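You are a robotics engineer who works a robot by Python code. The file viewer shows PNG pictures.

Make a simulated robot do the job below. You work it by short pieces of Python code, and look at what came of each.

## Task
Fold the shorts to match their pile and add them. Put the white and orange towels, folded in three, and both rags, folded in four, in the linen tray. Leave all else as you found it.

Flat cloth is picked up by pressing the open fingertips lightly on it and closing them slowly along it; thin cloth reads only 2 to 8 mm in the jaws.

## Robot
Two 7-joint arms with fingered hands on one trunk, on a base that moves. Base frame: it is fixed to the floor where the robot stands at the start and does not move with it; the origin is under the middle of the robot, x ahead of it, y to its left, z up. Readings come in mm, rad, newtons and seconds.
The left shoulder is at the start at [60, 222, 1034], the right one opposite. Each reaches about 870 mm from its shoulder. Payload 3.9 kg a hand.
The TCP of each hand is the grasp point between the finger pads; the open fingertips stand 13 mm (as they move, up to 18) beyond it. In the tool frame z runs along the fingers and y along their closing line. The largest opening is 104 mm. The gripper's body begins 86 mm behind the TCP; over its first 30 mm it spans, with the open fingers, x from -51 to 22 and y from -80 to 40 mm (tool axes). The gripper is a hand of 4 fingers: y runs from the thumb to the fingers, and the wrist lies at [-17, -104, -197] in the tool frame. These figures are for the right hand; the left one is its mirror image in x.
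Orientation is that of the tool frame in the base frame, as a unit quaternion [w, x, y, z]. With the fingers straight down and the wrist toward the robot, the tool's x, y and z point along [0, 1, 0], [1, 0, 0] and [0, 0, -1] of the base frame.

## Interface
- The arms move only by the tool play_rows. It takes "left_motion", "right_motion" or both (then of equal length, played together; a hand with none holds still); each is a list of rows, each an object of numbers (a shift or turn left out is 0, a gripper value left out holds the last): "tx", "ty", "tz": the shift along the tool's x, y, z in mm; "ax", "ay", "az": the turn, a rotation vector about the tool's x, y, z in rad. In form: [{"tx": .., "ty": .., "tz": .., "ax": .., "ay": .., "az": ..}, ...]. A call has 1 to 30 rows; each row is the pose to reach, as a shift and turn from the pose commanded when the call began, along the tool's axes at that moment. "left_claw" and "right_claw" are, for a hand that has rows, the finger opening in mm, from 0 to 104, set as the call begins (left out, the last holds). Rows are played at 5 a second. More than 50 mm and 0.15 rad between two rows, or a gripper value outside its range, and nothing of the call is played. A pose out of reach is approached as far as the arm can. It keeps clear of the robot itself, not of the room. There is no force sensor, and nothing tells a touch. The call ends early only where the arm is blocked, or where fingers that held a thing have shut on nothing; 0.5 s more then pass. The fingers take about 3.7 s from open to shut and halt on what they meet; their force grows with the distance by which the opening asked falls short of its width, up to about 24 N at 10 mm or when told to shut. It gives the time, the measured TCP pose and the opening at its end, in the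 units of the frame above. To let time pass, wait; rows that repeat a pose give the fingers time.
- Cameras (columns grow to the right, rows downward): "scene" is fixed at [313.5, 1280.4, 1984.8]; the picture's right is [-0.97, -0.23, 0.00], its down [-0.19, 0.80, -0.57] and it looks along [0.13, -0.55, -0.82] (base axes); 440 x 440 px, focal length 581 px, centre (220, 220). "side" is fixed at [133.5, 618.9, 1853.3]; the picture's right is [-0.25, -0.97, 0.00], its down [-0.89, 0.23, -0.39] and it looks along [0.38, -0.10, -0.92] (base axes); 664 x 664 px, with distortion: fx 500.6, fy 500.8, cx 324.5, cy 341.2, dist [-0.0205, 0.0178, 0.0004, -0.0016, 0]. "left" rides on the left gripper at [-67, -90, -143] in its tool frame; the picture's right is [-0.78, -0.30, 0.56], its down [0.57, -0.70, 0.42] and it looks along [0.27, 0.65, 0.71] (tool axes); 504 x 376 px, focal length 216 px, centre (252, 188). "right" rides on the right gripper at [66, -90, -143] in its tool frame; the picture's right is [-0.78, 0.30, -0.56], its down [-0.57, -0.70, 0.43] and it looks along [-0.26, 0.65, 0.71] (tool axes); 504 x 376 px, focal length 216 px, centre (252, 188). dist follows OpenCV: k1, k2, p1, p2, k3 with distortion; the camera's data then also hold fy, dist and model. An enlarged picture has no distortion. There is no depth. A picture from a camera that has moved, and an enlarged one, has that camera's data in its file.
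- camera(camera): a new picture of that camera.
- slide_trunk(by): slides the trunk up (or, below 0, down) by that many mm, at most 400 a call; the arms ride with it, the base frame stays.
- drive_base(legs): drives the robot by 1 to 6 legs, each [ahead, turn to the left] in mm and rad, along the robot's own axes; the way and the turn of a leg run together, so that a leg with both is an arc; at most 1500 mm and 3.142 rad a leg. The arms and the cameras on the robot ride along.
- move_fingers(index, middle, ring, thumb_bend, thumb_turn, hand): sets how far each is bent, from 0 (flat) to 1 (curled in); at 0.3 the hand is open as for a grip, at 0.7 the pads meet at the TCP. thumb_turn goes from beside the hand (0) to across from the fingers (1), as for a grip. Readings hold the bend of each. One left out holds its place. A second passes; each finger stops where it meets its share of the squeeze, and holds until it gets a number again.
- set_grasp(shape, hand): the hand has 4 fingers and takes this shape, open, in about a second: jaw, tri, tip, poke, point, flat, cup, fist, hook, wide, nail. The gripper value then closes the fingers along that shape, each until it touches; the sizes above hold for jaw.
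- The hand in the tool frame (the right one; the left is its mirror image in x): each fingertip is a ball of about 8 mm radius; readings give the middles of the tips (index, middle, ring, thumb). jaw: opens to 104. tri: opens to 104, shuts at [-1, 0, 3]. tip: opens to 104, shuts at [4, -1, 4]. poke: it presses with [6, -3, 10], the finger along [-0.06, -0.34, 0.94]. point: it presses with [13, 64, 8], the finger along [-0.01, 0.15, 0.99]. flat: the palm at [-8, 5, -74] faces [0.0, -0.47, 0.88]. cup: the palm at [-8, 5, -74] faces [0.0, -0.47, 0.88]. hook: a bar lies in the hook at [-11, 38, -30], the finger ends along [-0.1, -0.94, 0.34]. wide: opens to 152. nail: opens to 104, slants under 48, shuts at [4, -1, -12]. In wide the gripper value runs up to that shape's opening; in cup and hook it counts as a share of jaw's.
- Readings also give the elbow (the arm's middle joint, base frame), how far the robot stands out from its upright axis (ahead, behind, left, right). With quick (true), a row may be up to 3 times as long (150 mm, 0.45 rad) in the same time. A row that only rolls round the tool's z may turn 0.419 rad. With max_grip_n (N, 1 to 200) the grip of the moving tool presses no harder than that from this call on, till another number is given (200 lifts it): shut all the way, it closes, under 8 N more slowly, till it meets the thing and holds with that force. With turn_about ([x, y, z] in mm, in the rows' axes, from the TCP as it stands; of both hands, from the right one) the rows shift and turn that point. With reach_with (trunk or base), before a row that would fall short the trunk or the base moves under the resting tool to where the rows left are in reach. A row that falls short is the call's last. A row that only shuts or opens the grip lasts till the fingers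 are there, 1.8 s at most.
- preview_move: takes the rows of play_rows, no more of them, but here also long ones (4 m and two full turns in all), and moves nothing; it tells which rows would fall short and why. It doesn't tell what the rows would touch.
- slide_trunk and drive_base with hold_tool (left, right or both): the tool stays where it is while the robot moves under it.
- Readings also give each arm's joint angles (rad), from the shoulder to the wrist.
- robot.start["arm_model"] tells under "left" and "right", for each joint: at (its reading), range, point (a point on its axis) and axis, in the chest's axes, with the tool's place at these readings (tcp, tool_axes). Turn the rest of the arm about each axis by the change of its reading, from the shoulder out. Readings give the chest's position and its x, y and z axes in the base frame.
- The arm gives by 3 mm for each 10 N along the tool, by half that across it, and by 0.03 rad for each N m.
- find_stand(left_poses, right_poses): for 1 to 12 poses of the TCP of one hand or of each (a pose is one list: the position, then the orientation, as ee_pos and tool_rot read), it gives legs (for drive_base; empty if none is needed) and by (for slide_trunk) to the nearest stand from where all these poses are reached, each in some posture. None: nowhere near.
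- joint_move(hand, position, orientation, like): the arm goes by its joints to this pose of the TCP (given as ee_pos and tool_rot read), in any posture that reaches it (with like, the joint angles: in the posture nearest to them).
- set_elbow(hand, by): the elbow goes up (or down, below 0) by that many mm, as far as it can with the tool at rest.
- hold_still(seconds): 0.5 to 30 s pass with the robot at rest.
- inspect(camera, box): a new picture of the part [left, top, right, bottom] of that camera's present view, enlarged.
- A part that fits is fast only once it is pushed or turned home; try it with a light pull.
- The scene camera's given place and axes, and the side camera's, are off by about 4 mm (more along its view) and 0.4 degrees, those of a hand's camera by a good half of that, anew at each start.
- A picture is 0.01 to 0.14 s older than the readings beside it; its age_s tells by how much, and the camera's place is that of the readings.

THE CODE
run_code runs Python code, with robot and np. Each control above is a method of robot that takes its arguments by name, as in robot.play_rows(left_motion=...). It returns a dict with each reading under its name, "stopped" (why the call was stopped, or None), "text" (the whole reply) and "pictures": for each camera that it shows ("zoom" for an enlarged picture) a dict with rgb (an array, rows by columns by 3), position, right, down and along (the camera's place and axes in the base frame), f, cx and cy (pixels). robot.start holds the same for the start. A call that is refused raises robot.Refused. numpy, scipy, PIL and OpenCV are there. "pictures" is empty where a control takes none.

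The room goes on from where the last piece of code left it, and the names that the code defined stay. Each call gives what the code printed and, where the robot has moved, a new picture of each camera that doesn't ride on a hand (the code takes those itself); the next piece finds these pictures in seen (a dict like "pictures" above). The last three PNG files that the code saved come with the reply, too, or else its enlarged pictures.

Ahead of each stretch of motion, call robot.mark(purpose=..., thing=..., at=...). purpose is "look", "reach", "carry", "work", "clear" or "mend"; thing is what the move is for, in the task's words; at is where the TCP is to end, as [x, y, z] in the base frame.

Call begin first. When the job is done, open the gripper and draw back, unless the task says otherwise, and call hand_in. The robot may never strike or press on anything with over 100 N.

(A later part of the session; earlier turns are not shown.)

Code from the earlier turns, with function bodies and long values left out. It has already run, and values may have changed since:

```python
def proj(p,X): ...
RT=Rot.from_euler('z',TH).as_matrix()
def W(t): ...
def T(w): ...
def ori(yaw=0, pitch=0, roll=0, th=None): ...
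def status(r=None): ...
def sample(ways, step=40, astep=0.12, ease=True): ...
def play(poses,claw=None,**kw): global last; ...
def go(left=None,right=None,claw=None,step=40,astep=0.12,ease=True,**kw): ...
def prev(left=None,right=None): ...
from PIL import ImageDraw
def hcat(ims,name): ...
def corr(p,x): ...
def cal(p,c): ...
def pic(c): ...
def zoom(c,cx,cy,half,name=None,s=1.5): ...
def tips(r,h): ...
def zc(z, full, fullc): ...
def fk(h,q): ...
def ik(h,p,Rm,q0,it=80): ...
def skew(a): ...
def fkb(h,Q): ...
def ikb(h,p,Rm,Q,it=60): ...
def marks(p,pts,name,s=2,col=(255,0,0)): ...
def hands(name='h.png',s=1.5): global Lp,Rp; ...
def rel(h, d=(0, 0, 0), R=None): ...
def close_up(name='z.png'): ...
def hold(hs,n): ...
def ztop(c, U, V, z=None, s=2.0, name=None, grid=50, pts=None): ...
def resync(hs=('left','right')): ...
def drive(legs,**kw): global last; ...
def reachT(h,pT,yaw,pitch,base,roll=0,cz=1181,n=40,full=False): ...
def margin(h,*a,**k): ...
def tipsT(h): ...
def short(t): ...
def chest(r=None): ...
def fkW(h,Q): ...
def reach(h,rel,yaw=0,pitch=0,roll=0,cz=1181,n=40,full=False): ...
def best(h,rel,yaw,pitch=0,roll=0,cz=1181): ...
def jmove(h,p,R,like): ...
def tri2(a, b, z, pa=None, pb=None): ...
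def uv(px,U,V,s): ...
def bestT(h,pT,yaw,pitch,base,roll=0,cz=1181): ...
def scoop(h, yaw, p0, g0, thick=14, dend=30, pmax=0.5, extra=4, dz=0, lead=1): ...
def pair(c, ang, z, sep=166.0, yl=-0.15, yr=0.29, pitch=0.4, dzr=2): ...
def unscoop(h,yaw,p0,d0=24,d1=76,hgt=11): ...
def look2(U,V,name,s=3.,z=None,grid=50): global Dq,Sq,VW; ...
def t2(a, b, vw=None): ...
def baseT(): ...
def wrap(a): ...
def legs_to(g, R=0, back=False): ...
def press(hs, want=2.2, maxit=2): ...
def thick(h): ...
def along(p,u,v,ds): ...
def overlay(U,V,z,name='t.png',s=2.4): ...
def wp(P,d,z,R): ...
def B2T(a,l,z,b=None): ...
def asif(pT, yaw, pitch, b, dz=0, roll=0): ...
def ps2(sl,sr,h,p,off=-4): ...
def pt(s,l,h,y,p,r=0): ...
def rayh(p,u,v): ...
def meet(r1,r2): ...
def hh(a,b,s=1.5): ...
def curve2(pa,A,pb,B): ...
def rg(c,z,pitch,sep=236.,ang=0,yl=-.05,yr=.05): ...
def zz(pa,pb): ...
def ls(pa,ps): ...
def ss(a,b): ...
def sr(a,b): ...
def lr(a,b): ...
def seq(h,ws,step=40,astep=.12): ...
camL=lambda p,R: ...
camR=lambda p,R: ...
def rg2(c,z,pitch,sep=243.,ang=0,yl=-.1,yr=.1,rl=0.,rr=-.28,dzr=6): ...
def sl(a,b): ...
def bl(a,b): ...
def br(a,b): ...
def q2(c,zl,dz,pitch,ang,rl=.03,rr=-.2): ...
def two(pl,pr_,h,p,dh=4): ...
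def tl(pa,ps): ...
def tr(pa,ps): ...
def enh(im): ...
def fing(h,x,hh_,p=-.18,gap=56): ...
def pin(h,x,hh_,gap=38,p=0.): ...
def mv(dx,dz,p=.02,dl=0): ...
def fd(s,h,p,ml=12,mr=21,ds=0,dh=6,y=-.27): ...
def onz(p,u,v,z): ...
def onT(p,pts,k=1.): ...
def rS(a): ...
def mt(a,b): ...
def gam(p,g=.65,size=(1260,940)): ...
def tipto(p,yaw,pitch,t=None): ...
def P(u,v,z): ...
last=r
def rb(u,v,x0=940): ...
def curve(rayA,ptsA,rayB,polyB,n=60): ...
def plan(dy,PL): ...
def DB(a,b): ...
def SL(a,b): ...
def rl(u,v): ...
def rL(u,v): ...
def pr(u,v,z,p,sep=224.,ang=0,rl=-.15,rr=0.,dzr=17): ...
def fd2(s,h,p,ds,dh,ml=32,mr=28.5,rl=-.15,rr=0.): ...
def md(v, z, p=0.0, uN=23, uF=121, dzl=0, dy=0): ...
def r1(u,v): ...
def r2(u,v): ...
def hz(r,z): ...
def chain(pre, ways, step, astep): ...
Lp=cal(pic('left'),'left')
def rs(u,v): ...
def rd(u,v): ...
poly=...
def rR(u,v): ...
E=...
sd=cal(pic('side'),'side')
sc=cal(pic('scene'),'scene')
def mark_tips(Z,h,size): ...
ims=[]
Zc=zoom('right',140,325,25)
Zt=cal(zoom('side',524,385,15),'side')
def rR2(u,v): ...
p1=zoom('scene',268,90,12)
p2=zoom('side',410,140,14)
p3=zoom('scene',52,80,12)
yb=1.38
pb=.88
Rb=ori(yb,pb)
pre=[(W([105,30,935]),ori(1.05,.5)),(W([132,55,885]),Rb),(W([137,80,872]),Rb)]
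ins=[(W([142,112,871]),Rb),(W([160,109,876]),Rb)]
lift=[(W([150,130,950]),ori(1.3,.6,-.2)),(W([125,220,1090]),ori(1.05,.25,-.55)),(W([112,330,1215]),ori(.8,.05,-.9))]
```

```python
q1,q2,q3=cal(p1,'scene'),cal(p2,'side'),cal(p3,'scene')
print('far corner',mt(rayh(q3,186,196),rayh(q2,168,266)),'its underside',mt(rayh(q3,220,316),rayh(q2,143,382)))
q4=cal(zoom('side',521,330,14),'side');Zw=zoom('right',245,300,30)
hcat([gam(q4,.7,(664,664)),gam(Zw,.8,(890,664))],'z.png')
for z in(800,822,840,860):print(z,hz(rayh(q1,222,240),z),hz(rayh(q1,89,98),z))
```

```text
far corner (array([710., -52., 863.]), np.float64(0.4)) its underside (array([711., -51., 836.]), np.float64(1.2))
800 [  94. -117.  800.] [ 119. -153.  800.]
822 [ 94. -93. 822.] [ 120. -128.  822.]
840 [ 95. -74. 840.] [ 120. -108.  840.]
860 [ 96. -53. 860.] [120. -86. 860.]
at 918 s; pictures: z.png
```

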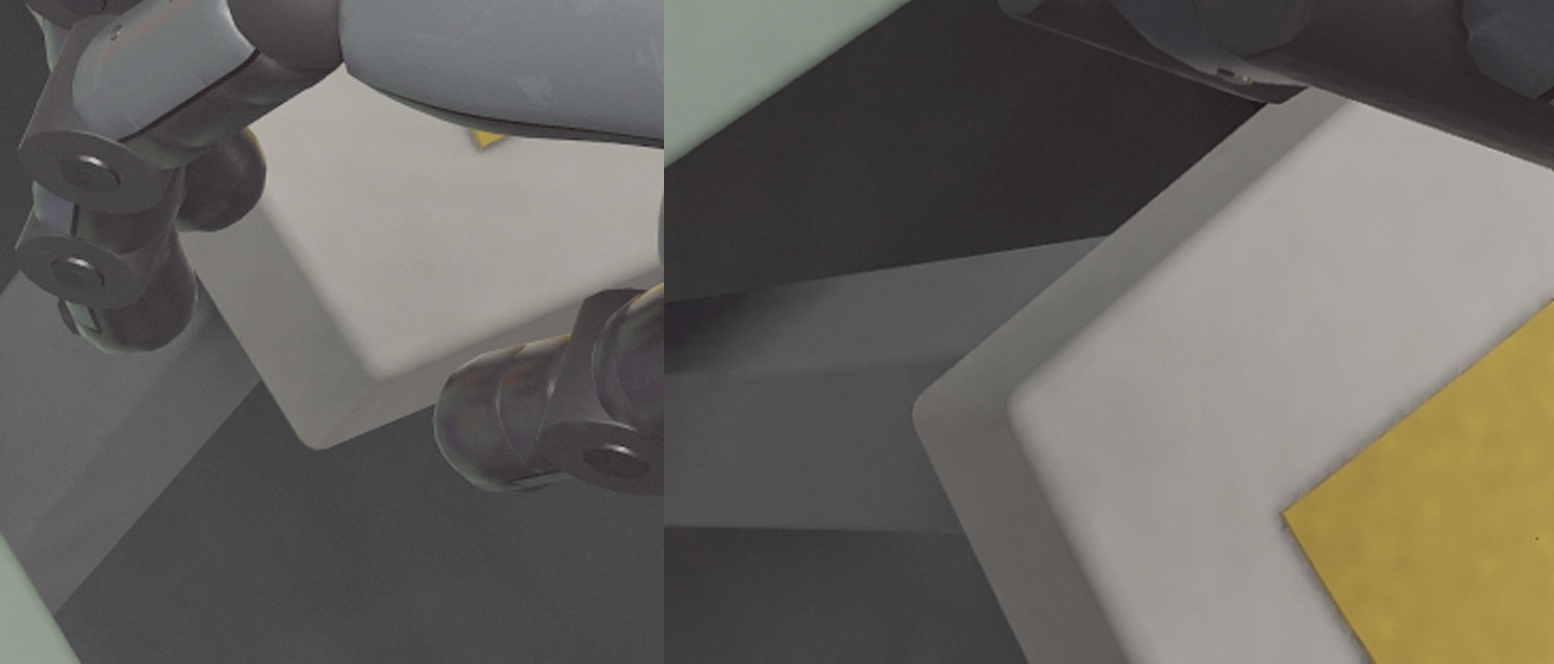

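```python
yb=1.25;pb=.7;Rb=ori(yb,pb);hb=np.array([np.cos(yb),np.sin(yb)])
def PB(e,i,z,R=None): return (W([*(np.array(e,float)+hb*i),z]),Rb if R is None else R)
e0=(119,104)
w=[(W([95,50,945]),ori(.95,.38)),PB(e0,-22,890),PB(e0,-8,868)]
rest=[PB(e0,34,858),PB(e0,34,884),PB((160,93),25,880)]
t=short(prev(None,w+rest+lift));print(t)
for p,R in w+rest:
    print(T(p).round(0),'wrist',T(p+R.apply([-17,-104,-197])).round(0),'cam',T(camR(p,R)).round(0),'thumb',T(p+R.apply([0,-28,3])).round(0),'fing',T(p+R.apply([0,28,3])).round(0),'body',T(p+R.apply([0,-69,-50])).round(0))
if t.startswith('every'):
    robot.mark(purpose='reach',thing='purple rag',at=[float(x) for x in rest[-1][0]])
    go(right=w,step=26,astep=.12,claw=dict(right=40));status();print(tipsT('right'))
    ZR=zoom('right',215,225,100);Zsc=cal(zoom('scene',255,120,60),'scene');hcat([gam(Zsc,.75,(780,780)),gam(ZR,.7,(1045,780))],'z.png')
```

```text
every row is in reach
[ 95.  50. 945.] wrist [  10.  -98. 1089.] cam [ -38.  -23. 1044.] thumb [ 81.  30. 932.] fing [111.  72. 953.] body [ 47. -17. 966.]
[112.  83. 890.] wrist [  63. -118.  974.] cam [ -1. -49. 941.] thumb [106.  65. 870.] fing [119. 105. 906.] body [ 85.   2. 884.]
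[116.  96. 868.] wrist [  68. -105.  952.] cam [  3. -36. 919.] thumb [110.  78. 848.] fing [124. 119. 884.] body [ 90.  16. 862.]
[130. 136. 858.] wrist [ 81. -65. 942.] cam [ 16.   4. 909.] thumb [124. 118. 838.] fing [137. 158. 874.] body [103.  56. 852.]
[130. 136. 884.] wrist [ 81. -65. 968.] cam [ 16.   4. 935.] thumb [124. 118. 864.] fing [137. 158. 900.] body [103.  56. 878.]
[168. 117. 880.] wrist [119. -85. 964.] cam [ 54. -15. 931.] thumb [162.  98. 860.] fing [175. 139. 896.] body [141.  36. 874.]
left T [ 58.4 606.7 998.7] err [ 0.5  0.1 -0.7] rot err 0.000 gap 23.7 elb [-293.  886. 1214.] q [ 0.39  1.68 -0.46  2.51  1.01 -1.04  1.05]
right T [116.6  96.4 867.7] err [ 0.1 -0.  -0.3] rot err 0.003 gap 40.2 elb [-271.   -4.  953.] q [ 0.19  0.58  0.24  1.49  1.84 -1.51 -1.31]
base [-423.  381.] -0.004 chest z 1180.9 t 920.9 stopped None
[[116. 122. 883.]
 [135. 116. 882.]
 [154. 107. 886.]
 [110.  77. 847.]]
at 921 s; pictures: scene, side, z.png
```

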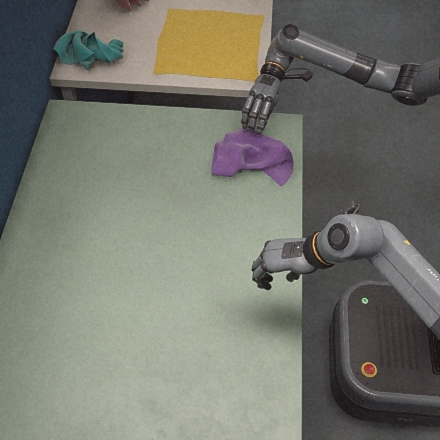

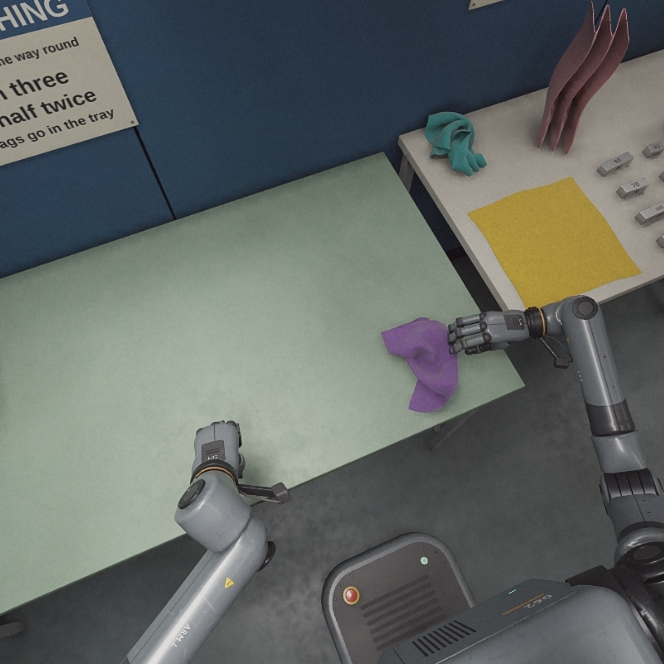

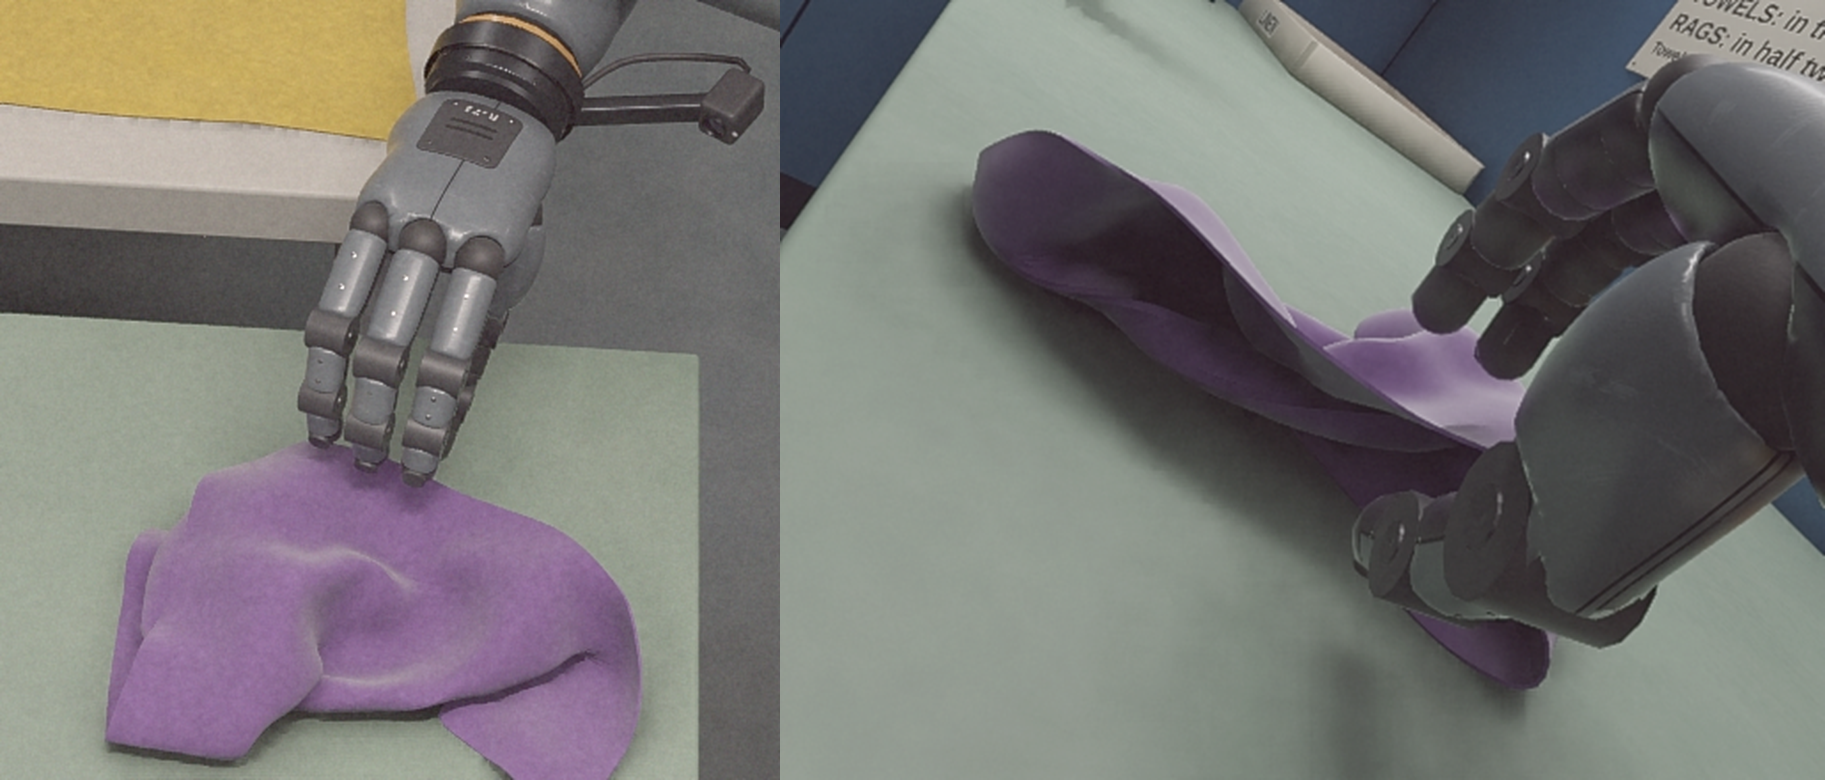

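```python
def rR(u,v): return rayh(ZR,(u-780)*504/1045,v*376/780)
for nme,q in(('under edge',(1300,435)),('under edge',(1370,505)),('under edge',(1420,618)),('under tip',(1530,686)),('roll low',(1250,410)),('roll low',(1400,450)),('roll low',(1465,452)),('roll top',(1300,405)),('roll top',(1420,425)),('edge',(1330,355)),('edge',(1430,428)),('edge',(1490,449))):
    print(nme,q,[tuple(int(x) for x in hz(rR(*q),z)) for z in(824,835,845,855,864)])
gam(zoom('right',235,240,50),.55,(1512,1128)).save('z.png')
```

```text
under edge (1300, 435) [(128, 150, 824), (114, 129, 835), (101, 110, 845), (88, 91, 855), (76, 73, 864)]
under edge (1370, 505) [(146, 129, 824), (130, 110, 835), (115, 93, 845), (100, 76, 855), (87, 61, 864)]
under edge (1420, 618) [(147, 91, 824), (130, 77, 835), (116, 64, 845), (101, 51, 855), (87, 39, 864)]
under tip (1530, 686) [(178, 79, 824), (159, 66, 835), (140, 54, 845), (122, 42, 855), (106, 32, 864)]
roll low (1250, 410) [(111, 152, 824), (99, 131, 835), (88, 111, 845), (77, 92, 855), (67, 74, 864)]
roll low (1400, 450) [(174, 167, 824), (154, 144, 835), (137, 123, 845), (119, 102, 855), (103, 84, 864)]
roll low (1465, 452) [(217, 188, 824), (192, 163, 835), (170, 140, 845), (148, 117, 855), (129, 96, 864)]
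roll top (1300, 405) [(133, 167, 824), (118, 144, 835), (105, 123, 845), (91, 102, 855), (79, 83, 864)]
roll top (1420, 425) [(195, 193, 824), (173, 167, 835), (154, 143, 845), (134, 120, 855), (116, 99, 864)]
edge (1330, 355) [(160, 214, 824), (142, 186, 835), (126, 160, 845), (110, 134, 855), (95, 111, 864)]
edge (1430, 428) [(201, 194, 824), (179, 168, 835), (158, 144, 845), (138, 121, 855), (119, 99, 864)]
edge (1490, 449) [(239, 202, 824), (212, 175, 835), (188, 150, 845), (164, 126, 855), (142, 104, 864)]
at 921 s; pictures: z.png
```

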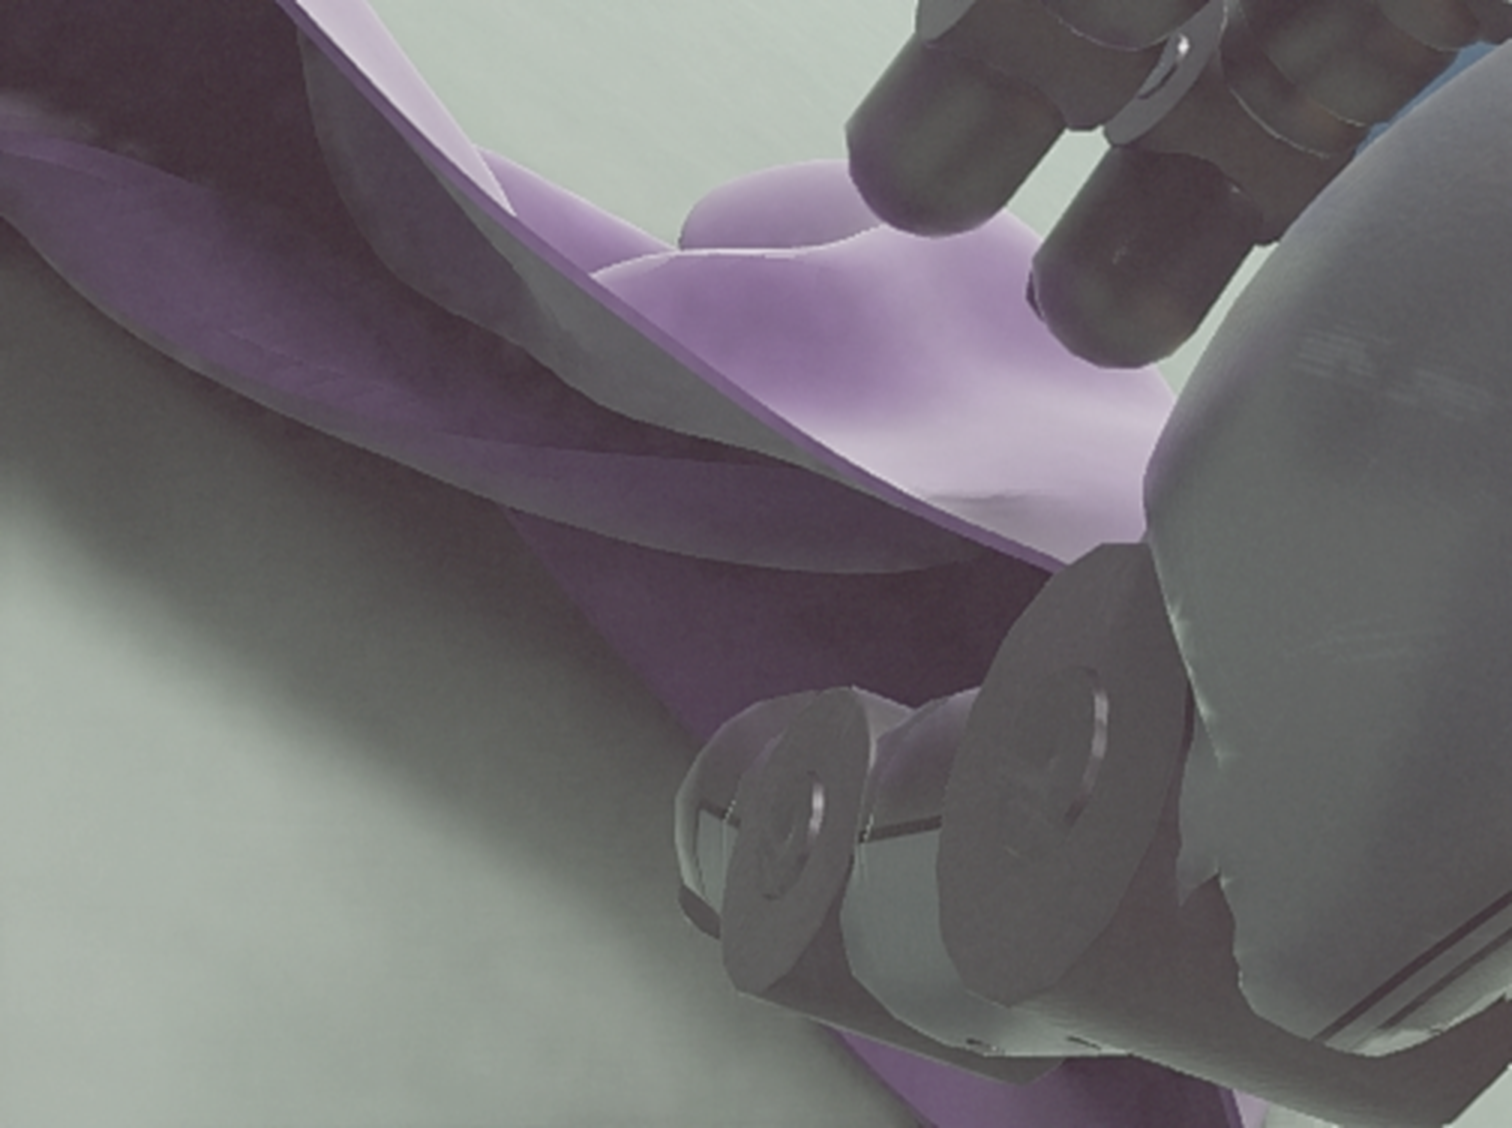

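```python
rows=[PB(e0,4,864),PB(e0,18,862),PB(e0,29,863),PB(e0,33,871),PB(e0,35,881),PB(e0,35,886)]
play({'right':rows});status();print(tipsT('right'))
Z1=zoom('right',225,235,60)
rows=[PB((121,103),34,885),PB((126,101),32,884),PB((134,99),30,883),PB((143,97),28,882),PB((152,95),27,881),PB((157,94),26,880)]
play({'right':rows},claw=dict(right=14));status();print(tipsT('right'))
Z2=zoom('right',225,235,60);hcat([gam(Z1,.6,(950,709)),gam(Z2,.6,(950,709))],'z.png')
Zsc=cal(zoom('scene',245,135,26),'scene');Zsd=cal(zoom('side',448,340,30),'side');hcat([gam(Zsc,.7,(900,900)),gam(Zsd,.7,(900,900))],'z2.png')
```

```text
left T [ 58.3 606.6 998.8] err [ 0.4 -0.  -0.6] rot err 0.000 gap 23.7 elb [-293.  886. 1214.] q [ 0.39  1.68 -0.46  2.51  1.01 -1.04  1.05]
right T [130.3 136.9 885.6] err [ 0.3 -0.3 -0.4] rot err 0.006 gap 40.2 elb [-264.    6.  948.] q [ 0.21  0.54  0.19  1.58  1.79 -1.44 -1.22]
base [-423.  381.] -0.004 chest z 1180.9 t 922.5 stopped None
[[129. 163. 901.]
 [149. 156. 900.]
 [168. 147. 904.]
 [124. 117. 865.]]
left T [ 58.5 606.7 998.7] err [ 0.6  0.1 -0.7] rot err 0.000 gap 23.7 elb [-293.  886. 1214.] q [ 0.39  1.68 -0.46  2.51  1.01 -1.04  1.05]
right T [166.2 118.1 880. ] err [ 1.1 -0.4  0. ] rot err 0.004 gap 13.3 elb [-225.    7.  966.] q [ 0.36  0.56  0.18  1.35  1.79 -1.48 -1.3 ]
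base [-423.  381.] -0.004 chest z 1180.9 t 924.0 stopped None
[[163. 134. 887.]
 [181. 128. 887.]
 [199. 120. 889.]
 [163. 108. 867.]]
at 924 s; pictures: scene, side, z.png, z2.png
```

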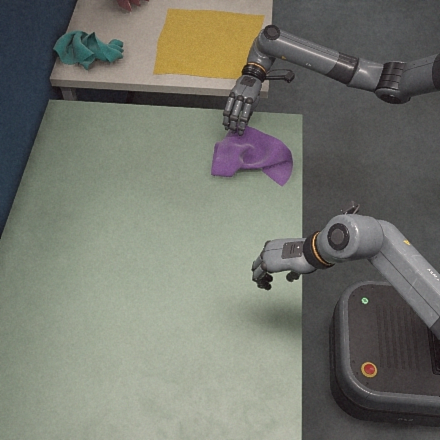

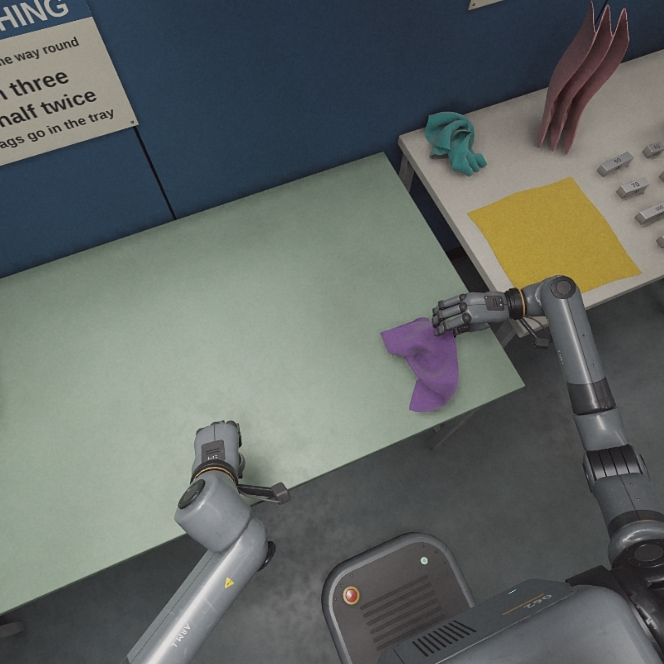

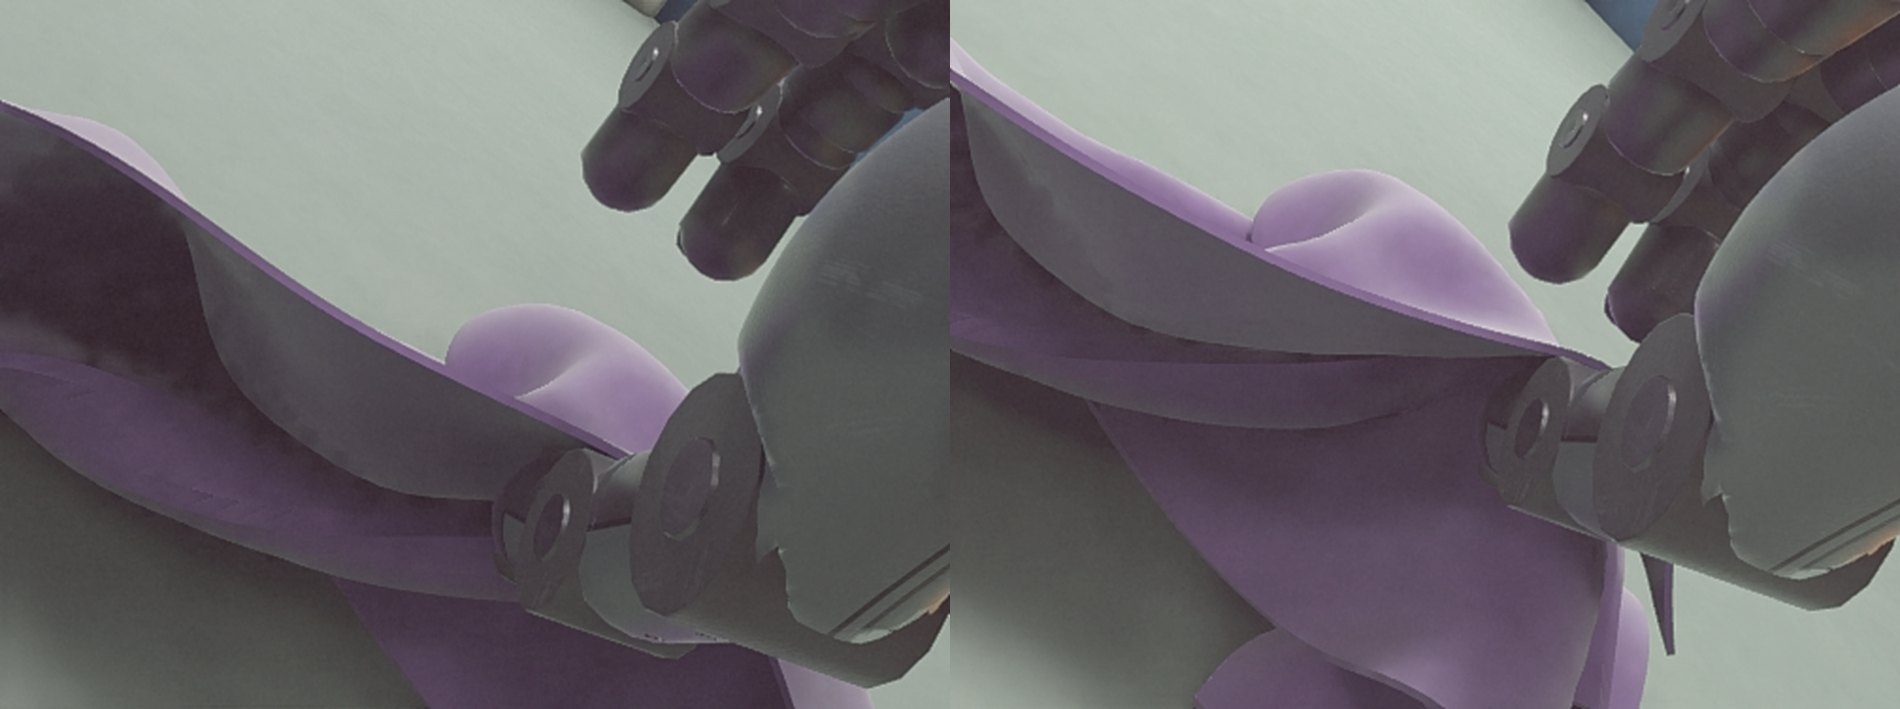

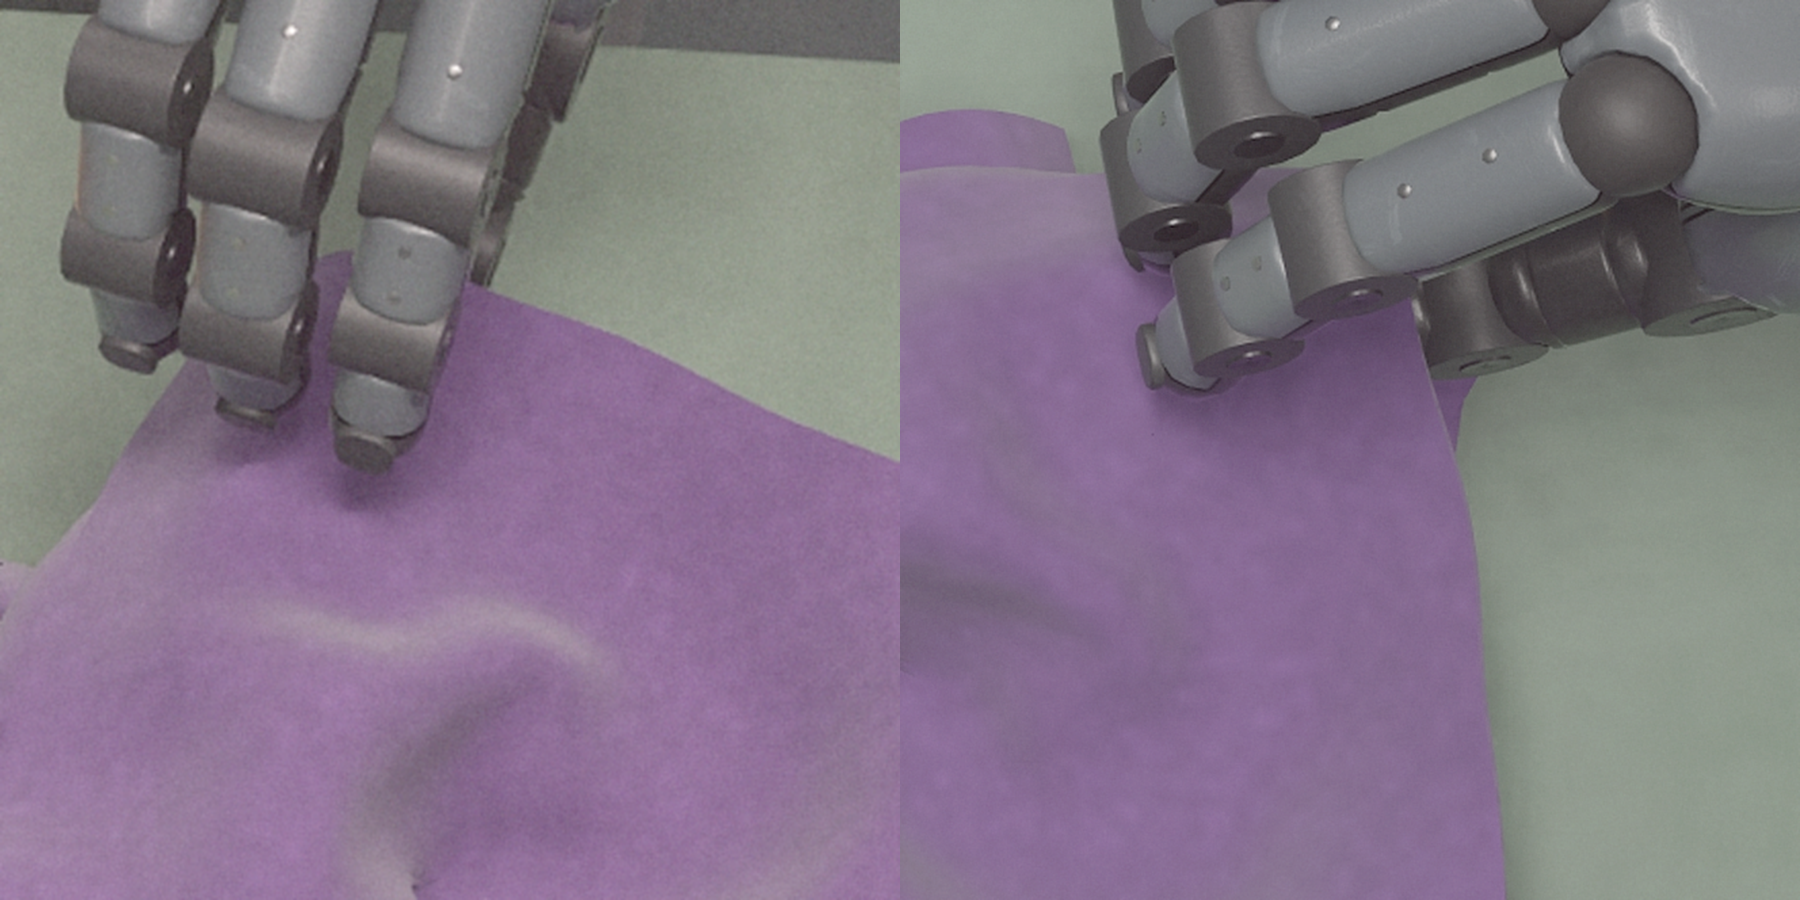

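```python
play({'right':[PB((159,93.5),28,880),PB((161,93),30,879)]+[PB((161,93),30,879)]*3},claw=dict(right=0));status();print(tipsT('right'),thick('right'))
Z2=zoom('right',225,235,60)
Zsd=cal(zoom('side',445,330,24),'side');hcat([gam(Z2,.6,(1072,800)),gam(Zsd,.7,(800,800))],'z.png')
```

```text
left T [ 58.3 606.7 998.8] err [ 0.4  0.1 -0.6] rot err 0.000 gap 23.7 elb [-293.  886. 1214.] q [ 0.39  1.68 -0.46  2.51  1.01 -1.04  1.05]
right T [170.7 121.2 878.5] err [ 0.3 -0.2 -0.5] rot err 0.006 gap 0.0 elb [-220.    9.  967.] q [ 0.37  0.55  0.17  1.33  1.78 -1.48 -1.31]
base [-423.  381.] -0.004 chest z 1180.9 t 925.6 stopped None
[[166. 129. 879.]
 [183. 123. 878.]
 [198. 112. 879.]
 [171. 117. 872.]] [-0.1  1.2]
at 926 s; pictures: scene, side, z.png
```

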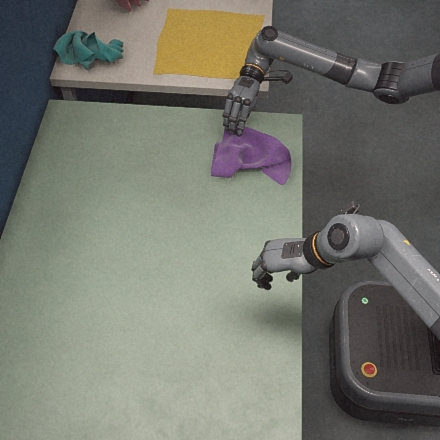

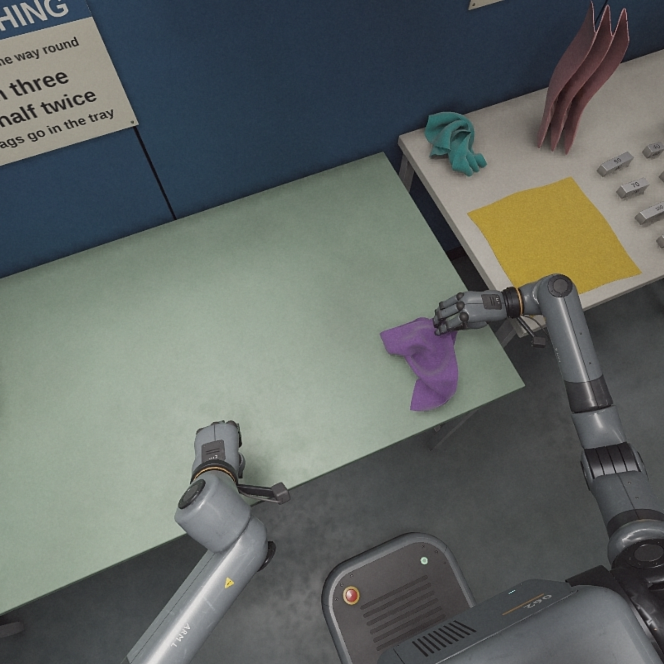

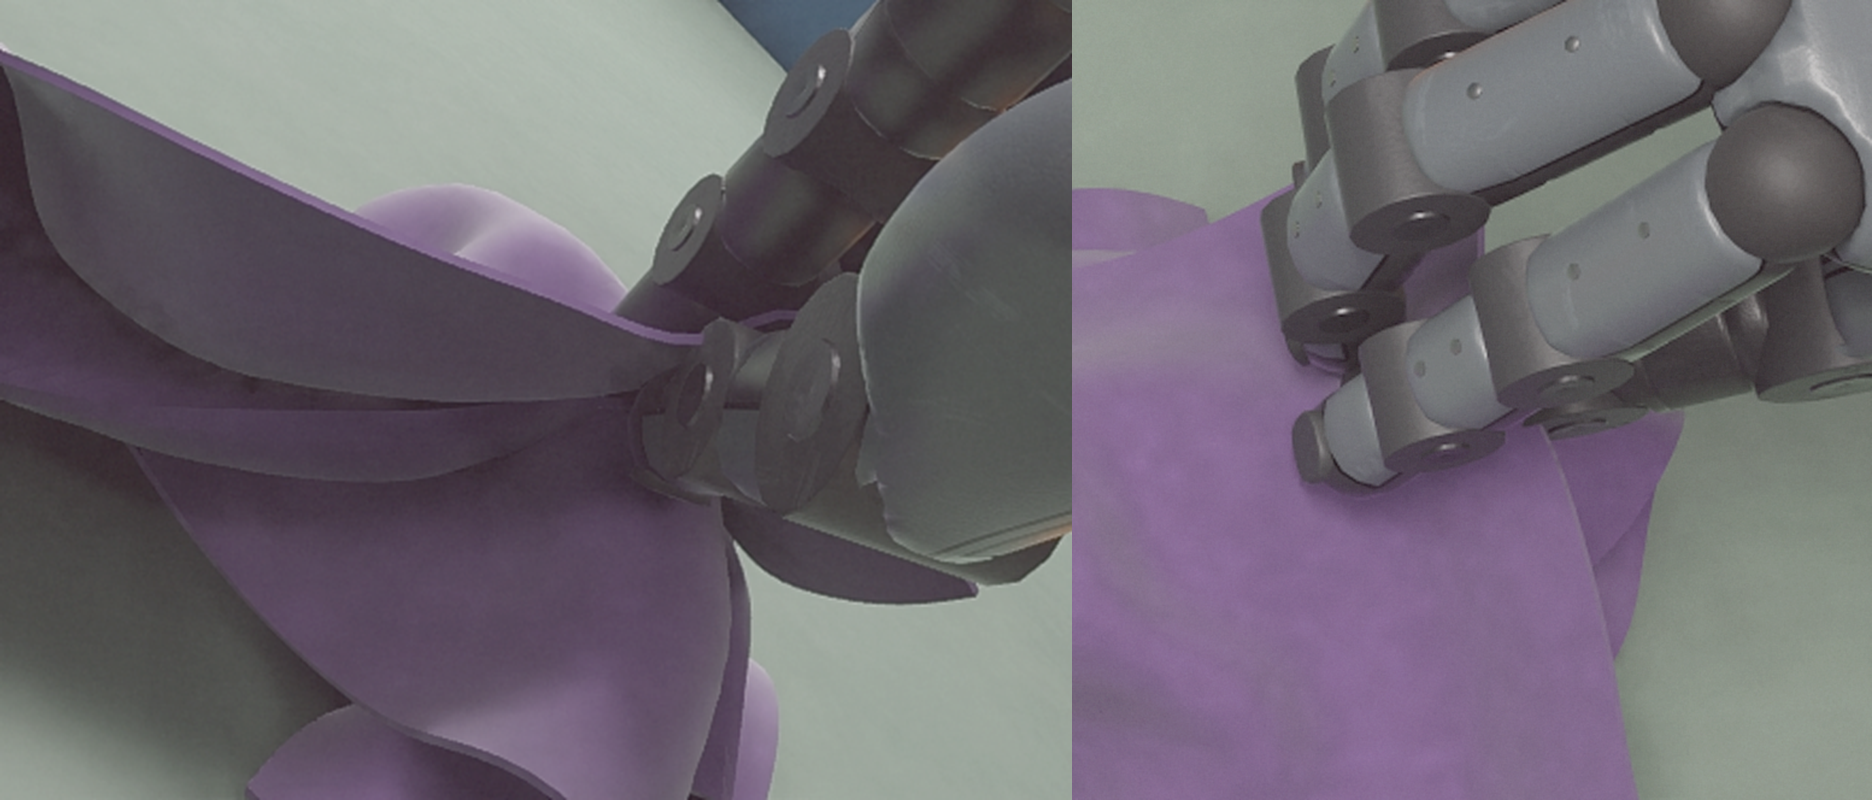

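```python
wr=[(W([160,135,935]),ori(1.22,.6,-.1)),(W([130,190,1040]),ori(1.05,.35,-.45)),(W([112,260,1140]),ori(.9,.15,-.75)),(W([110,305,1205]),ori(.8,.05,-.9))]
wl=[(W([62,603,998]),ori(-.15,0,-.1)),(W([75,585,995]),ori(-.15,0,-.45)),(W([90,555,990]),ori(-.15,0,-.85)),(W([100,530,985]),ori(-.15,0,-1.1))]
S=sample(dict(left=wl,right=wr),32,.12,True);t=short(prev(S['left'],S['right']));print(t,len(S['left']))
print([int(np.linalg.norm(camL(*a_)-camR(*b_))) for a_,b_ in zip(S['left'],S['right'])])
if t.startswith('every'):
    robot.mark(purpose='work',thing='purple rag',at=[float(x) for x in wr[-1][0]])
    play(S);status();print(thick('right'));hands('h.png',1.9)
    sc=cal(pic('scene'),'scene');sd=cal(pic('side'),'side');c1=proj(sc,[W([110,280,1020])])[0];c2=proj(sd,[W([110,280,1020])])[0]
    Zsc=cal(zoom('scene',c1[0],c1[1],90),'scene');Zsd=cal(zoom('side',c2[0],c2[1],85),'side');hcat([gam(Zsc,.7,(950,950)),gam(Zsd,.7,(950,950))],'z.png')
```

```text
every row is in reach 14
[597, 575, 549, 522, 496, 472, 447, 422, 400, 379, 360, 345, 336, 332]
left T [100.6 530.1 985.2] err [0.6 0.2 0.2] rot err 0.005 gap 23.7 elb [-294.  875. 1096.] q [ 0.16  1.28 -0.29  2.12  1.96 -0.54  0.51]
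right T [ 110.5  304.6 1204.6] err [ 0.6 -0.3 -0.4] rot err 0.004 gap 0.0 elb [ -78.   56. 1112.] q [ 1.1   0.62 -0.68  2.28  0.39 -1.93  0.06]
base [-423.  381.] -0.004 chest z 1181.0 t 929.3 stopped None
[-1.5 -0.7]
at 932 s; pictures: scene, side, h.png, z.png
```

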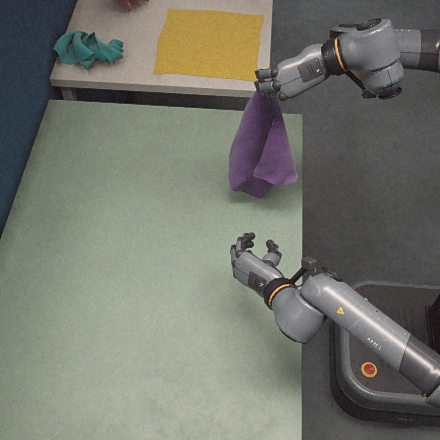

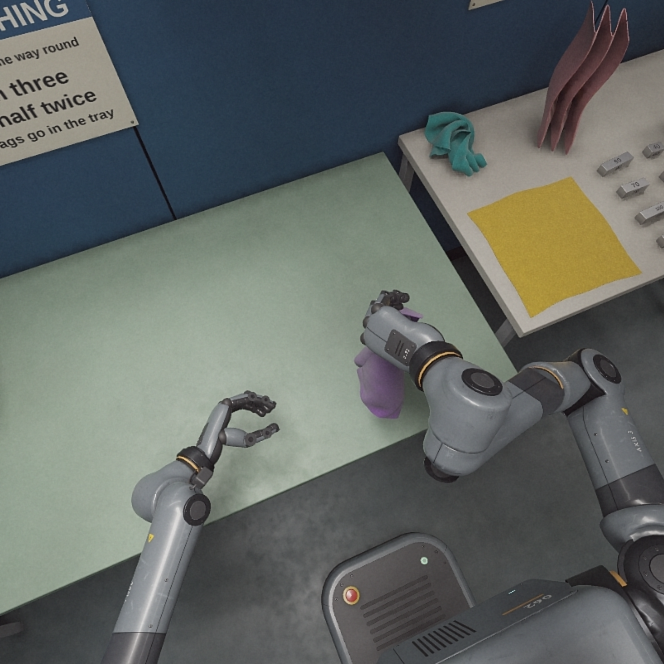

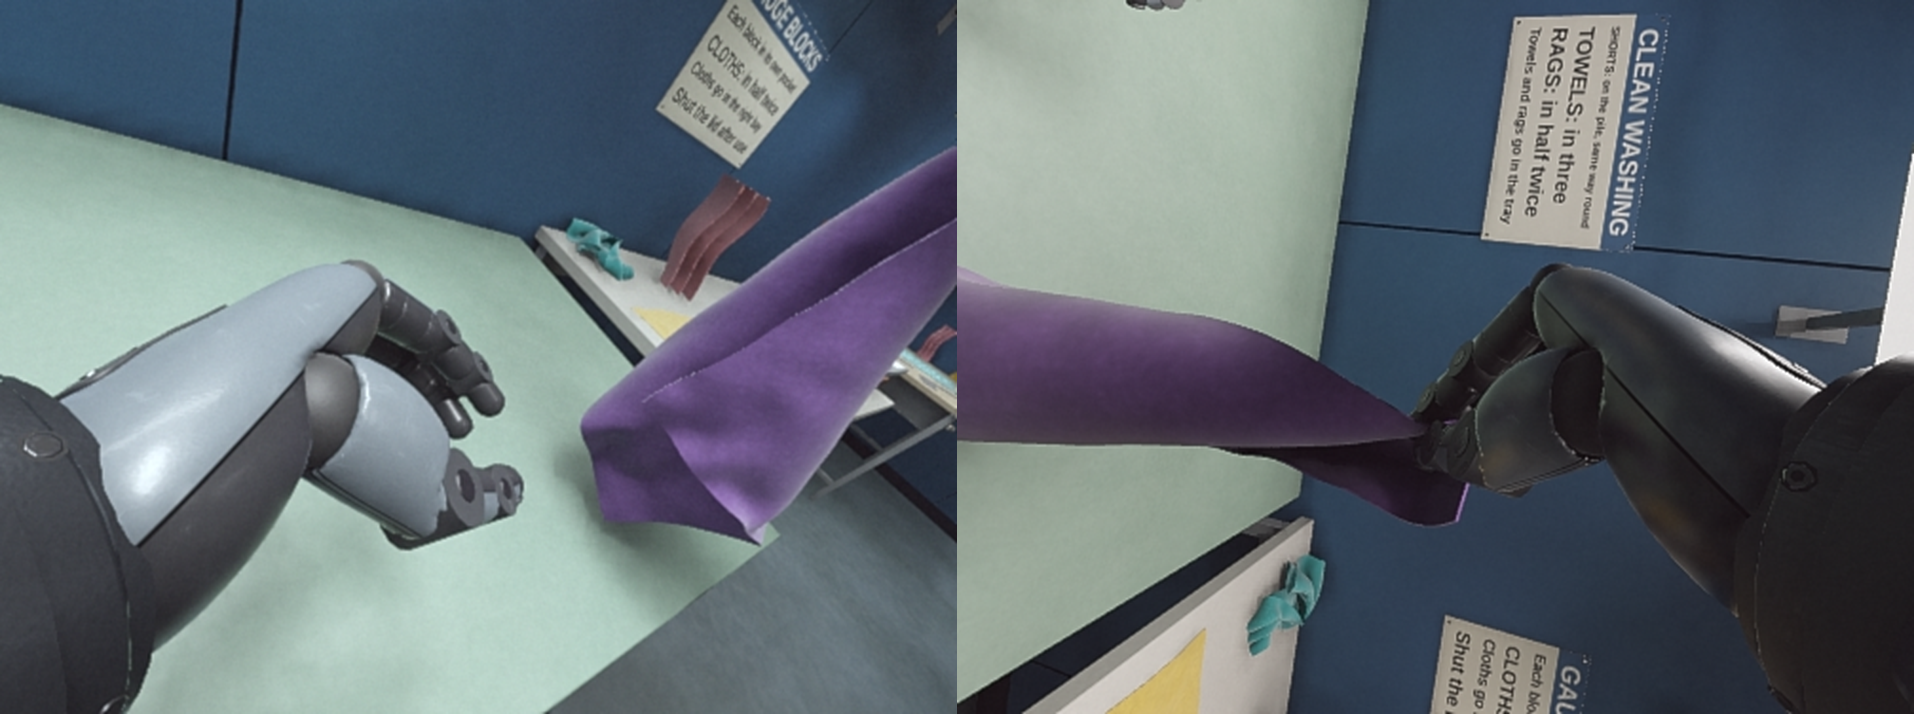

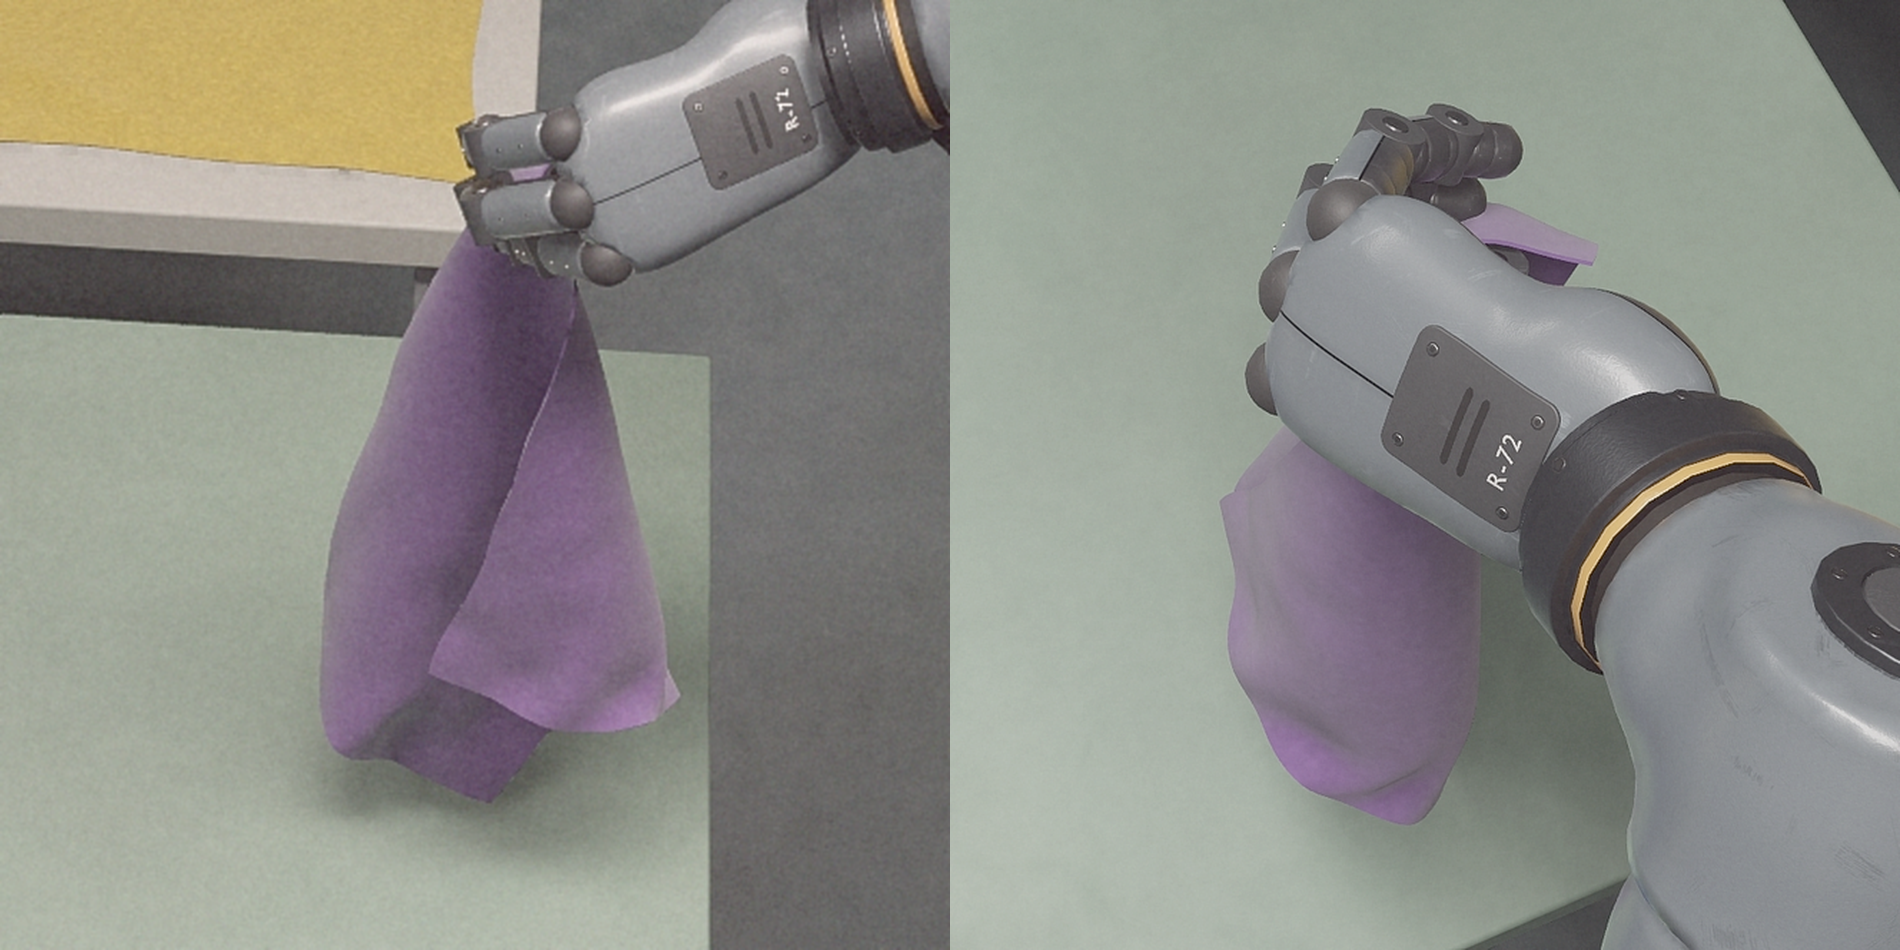

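```python
def rL(u,v): return rayh(Lp,u/1.9,v/1.9)
print('A',mt(rs(430,672),rd(1221,500)),mt(rs(430,672),rL(645,400)))
ZL=zoom('left',375,215,85);gam(ZL,.6,(1512,1128)).save('z2.png')
print('tip C',mt(rs(492,802),rL(603,518)),'behind',mt(rs(680,695),rL(759,543)))
```

```text
A (array([136., 344., 984.]), np.float64(10.3)) (array([133., 330., 961.]), np.float64(3.4))
tip C (array([ 96., 290., 821.]), np.float64(5.3)) behind (array([ 20., 326., 953.]), np.float64(7.9))
at 937 s; pictures: z2.png
```

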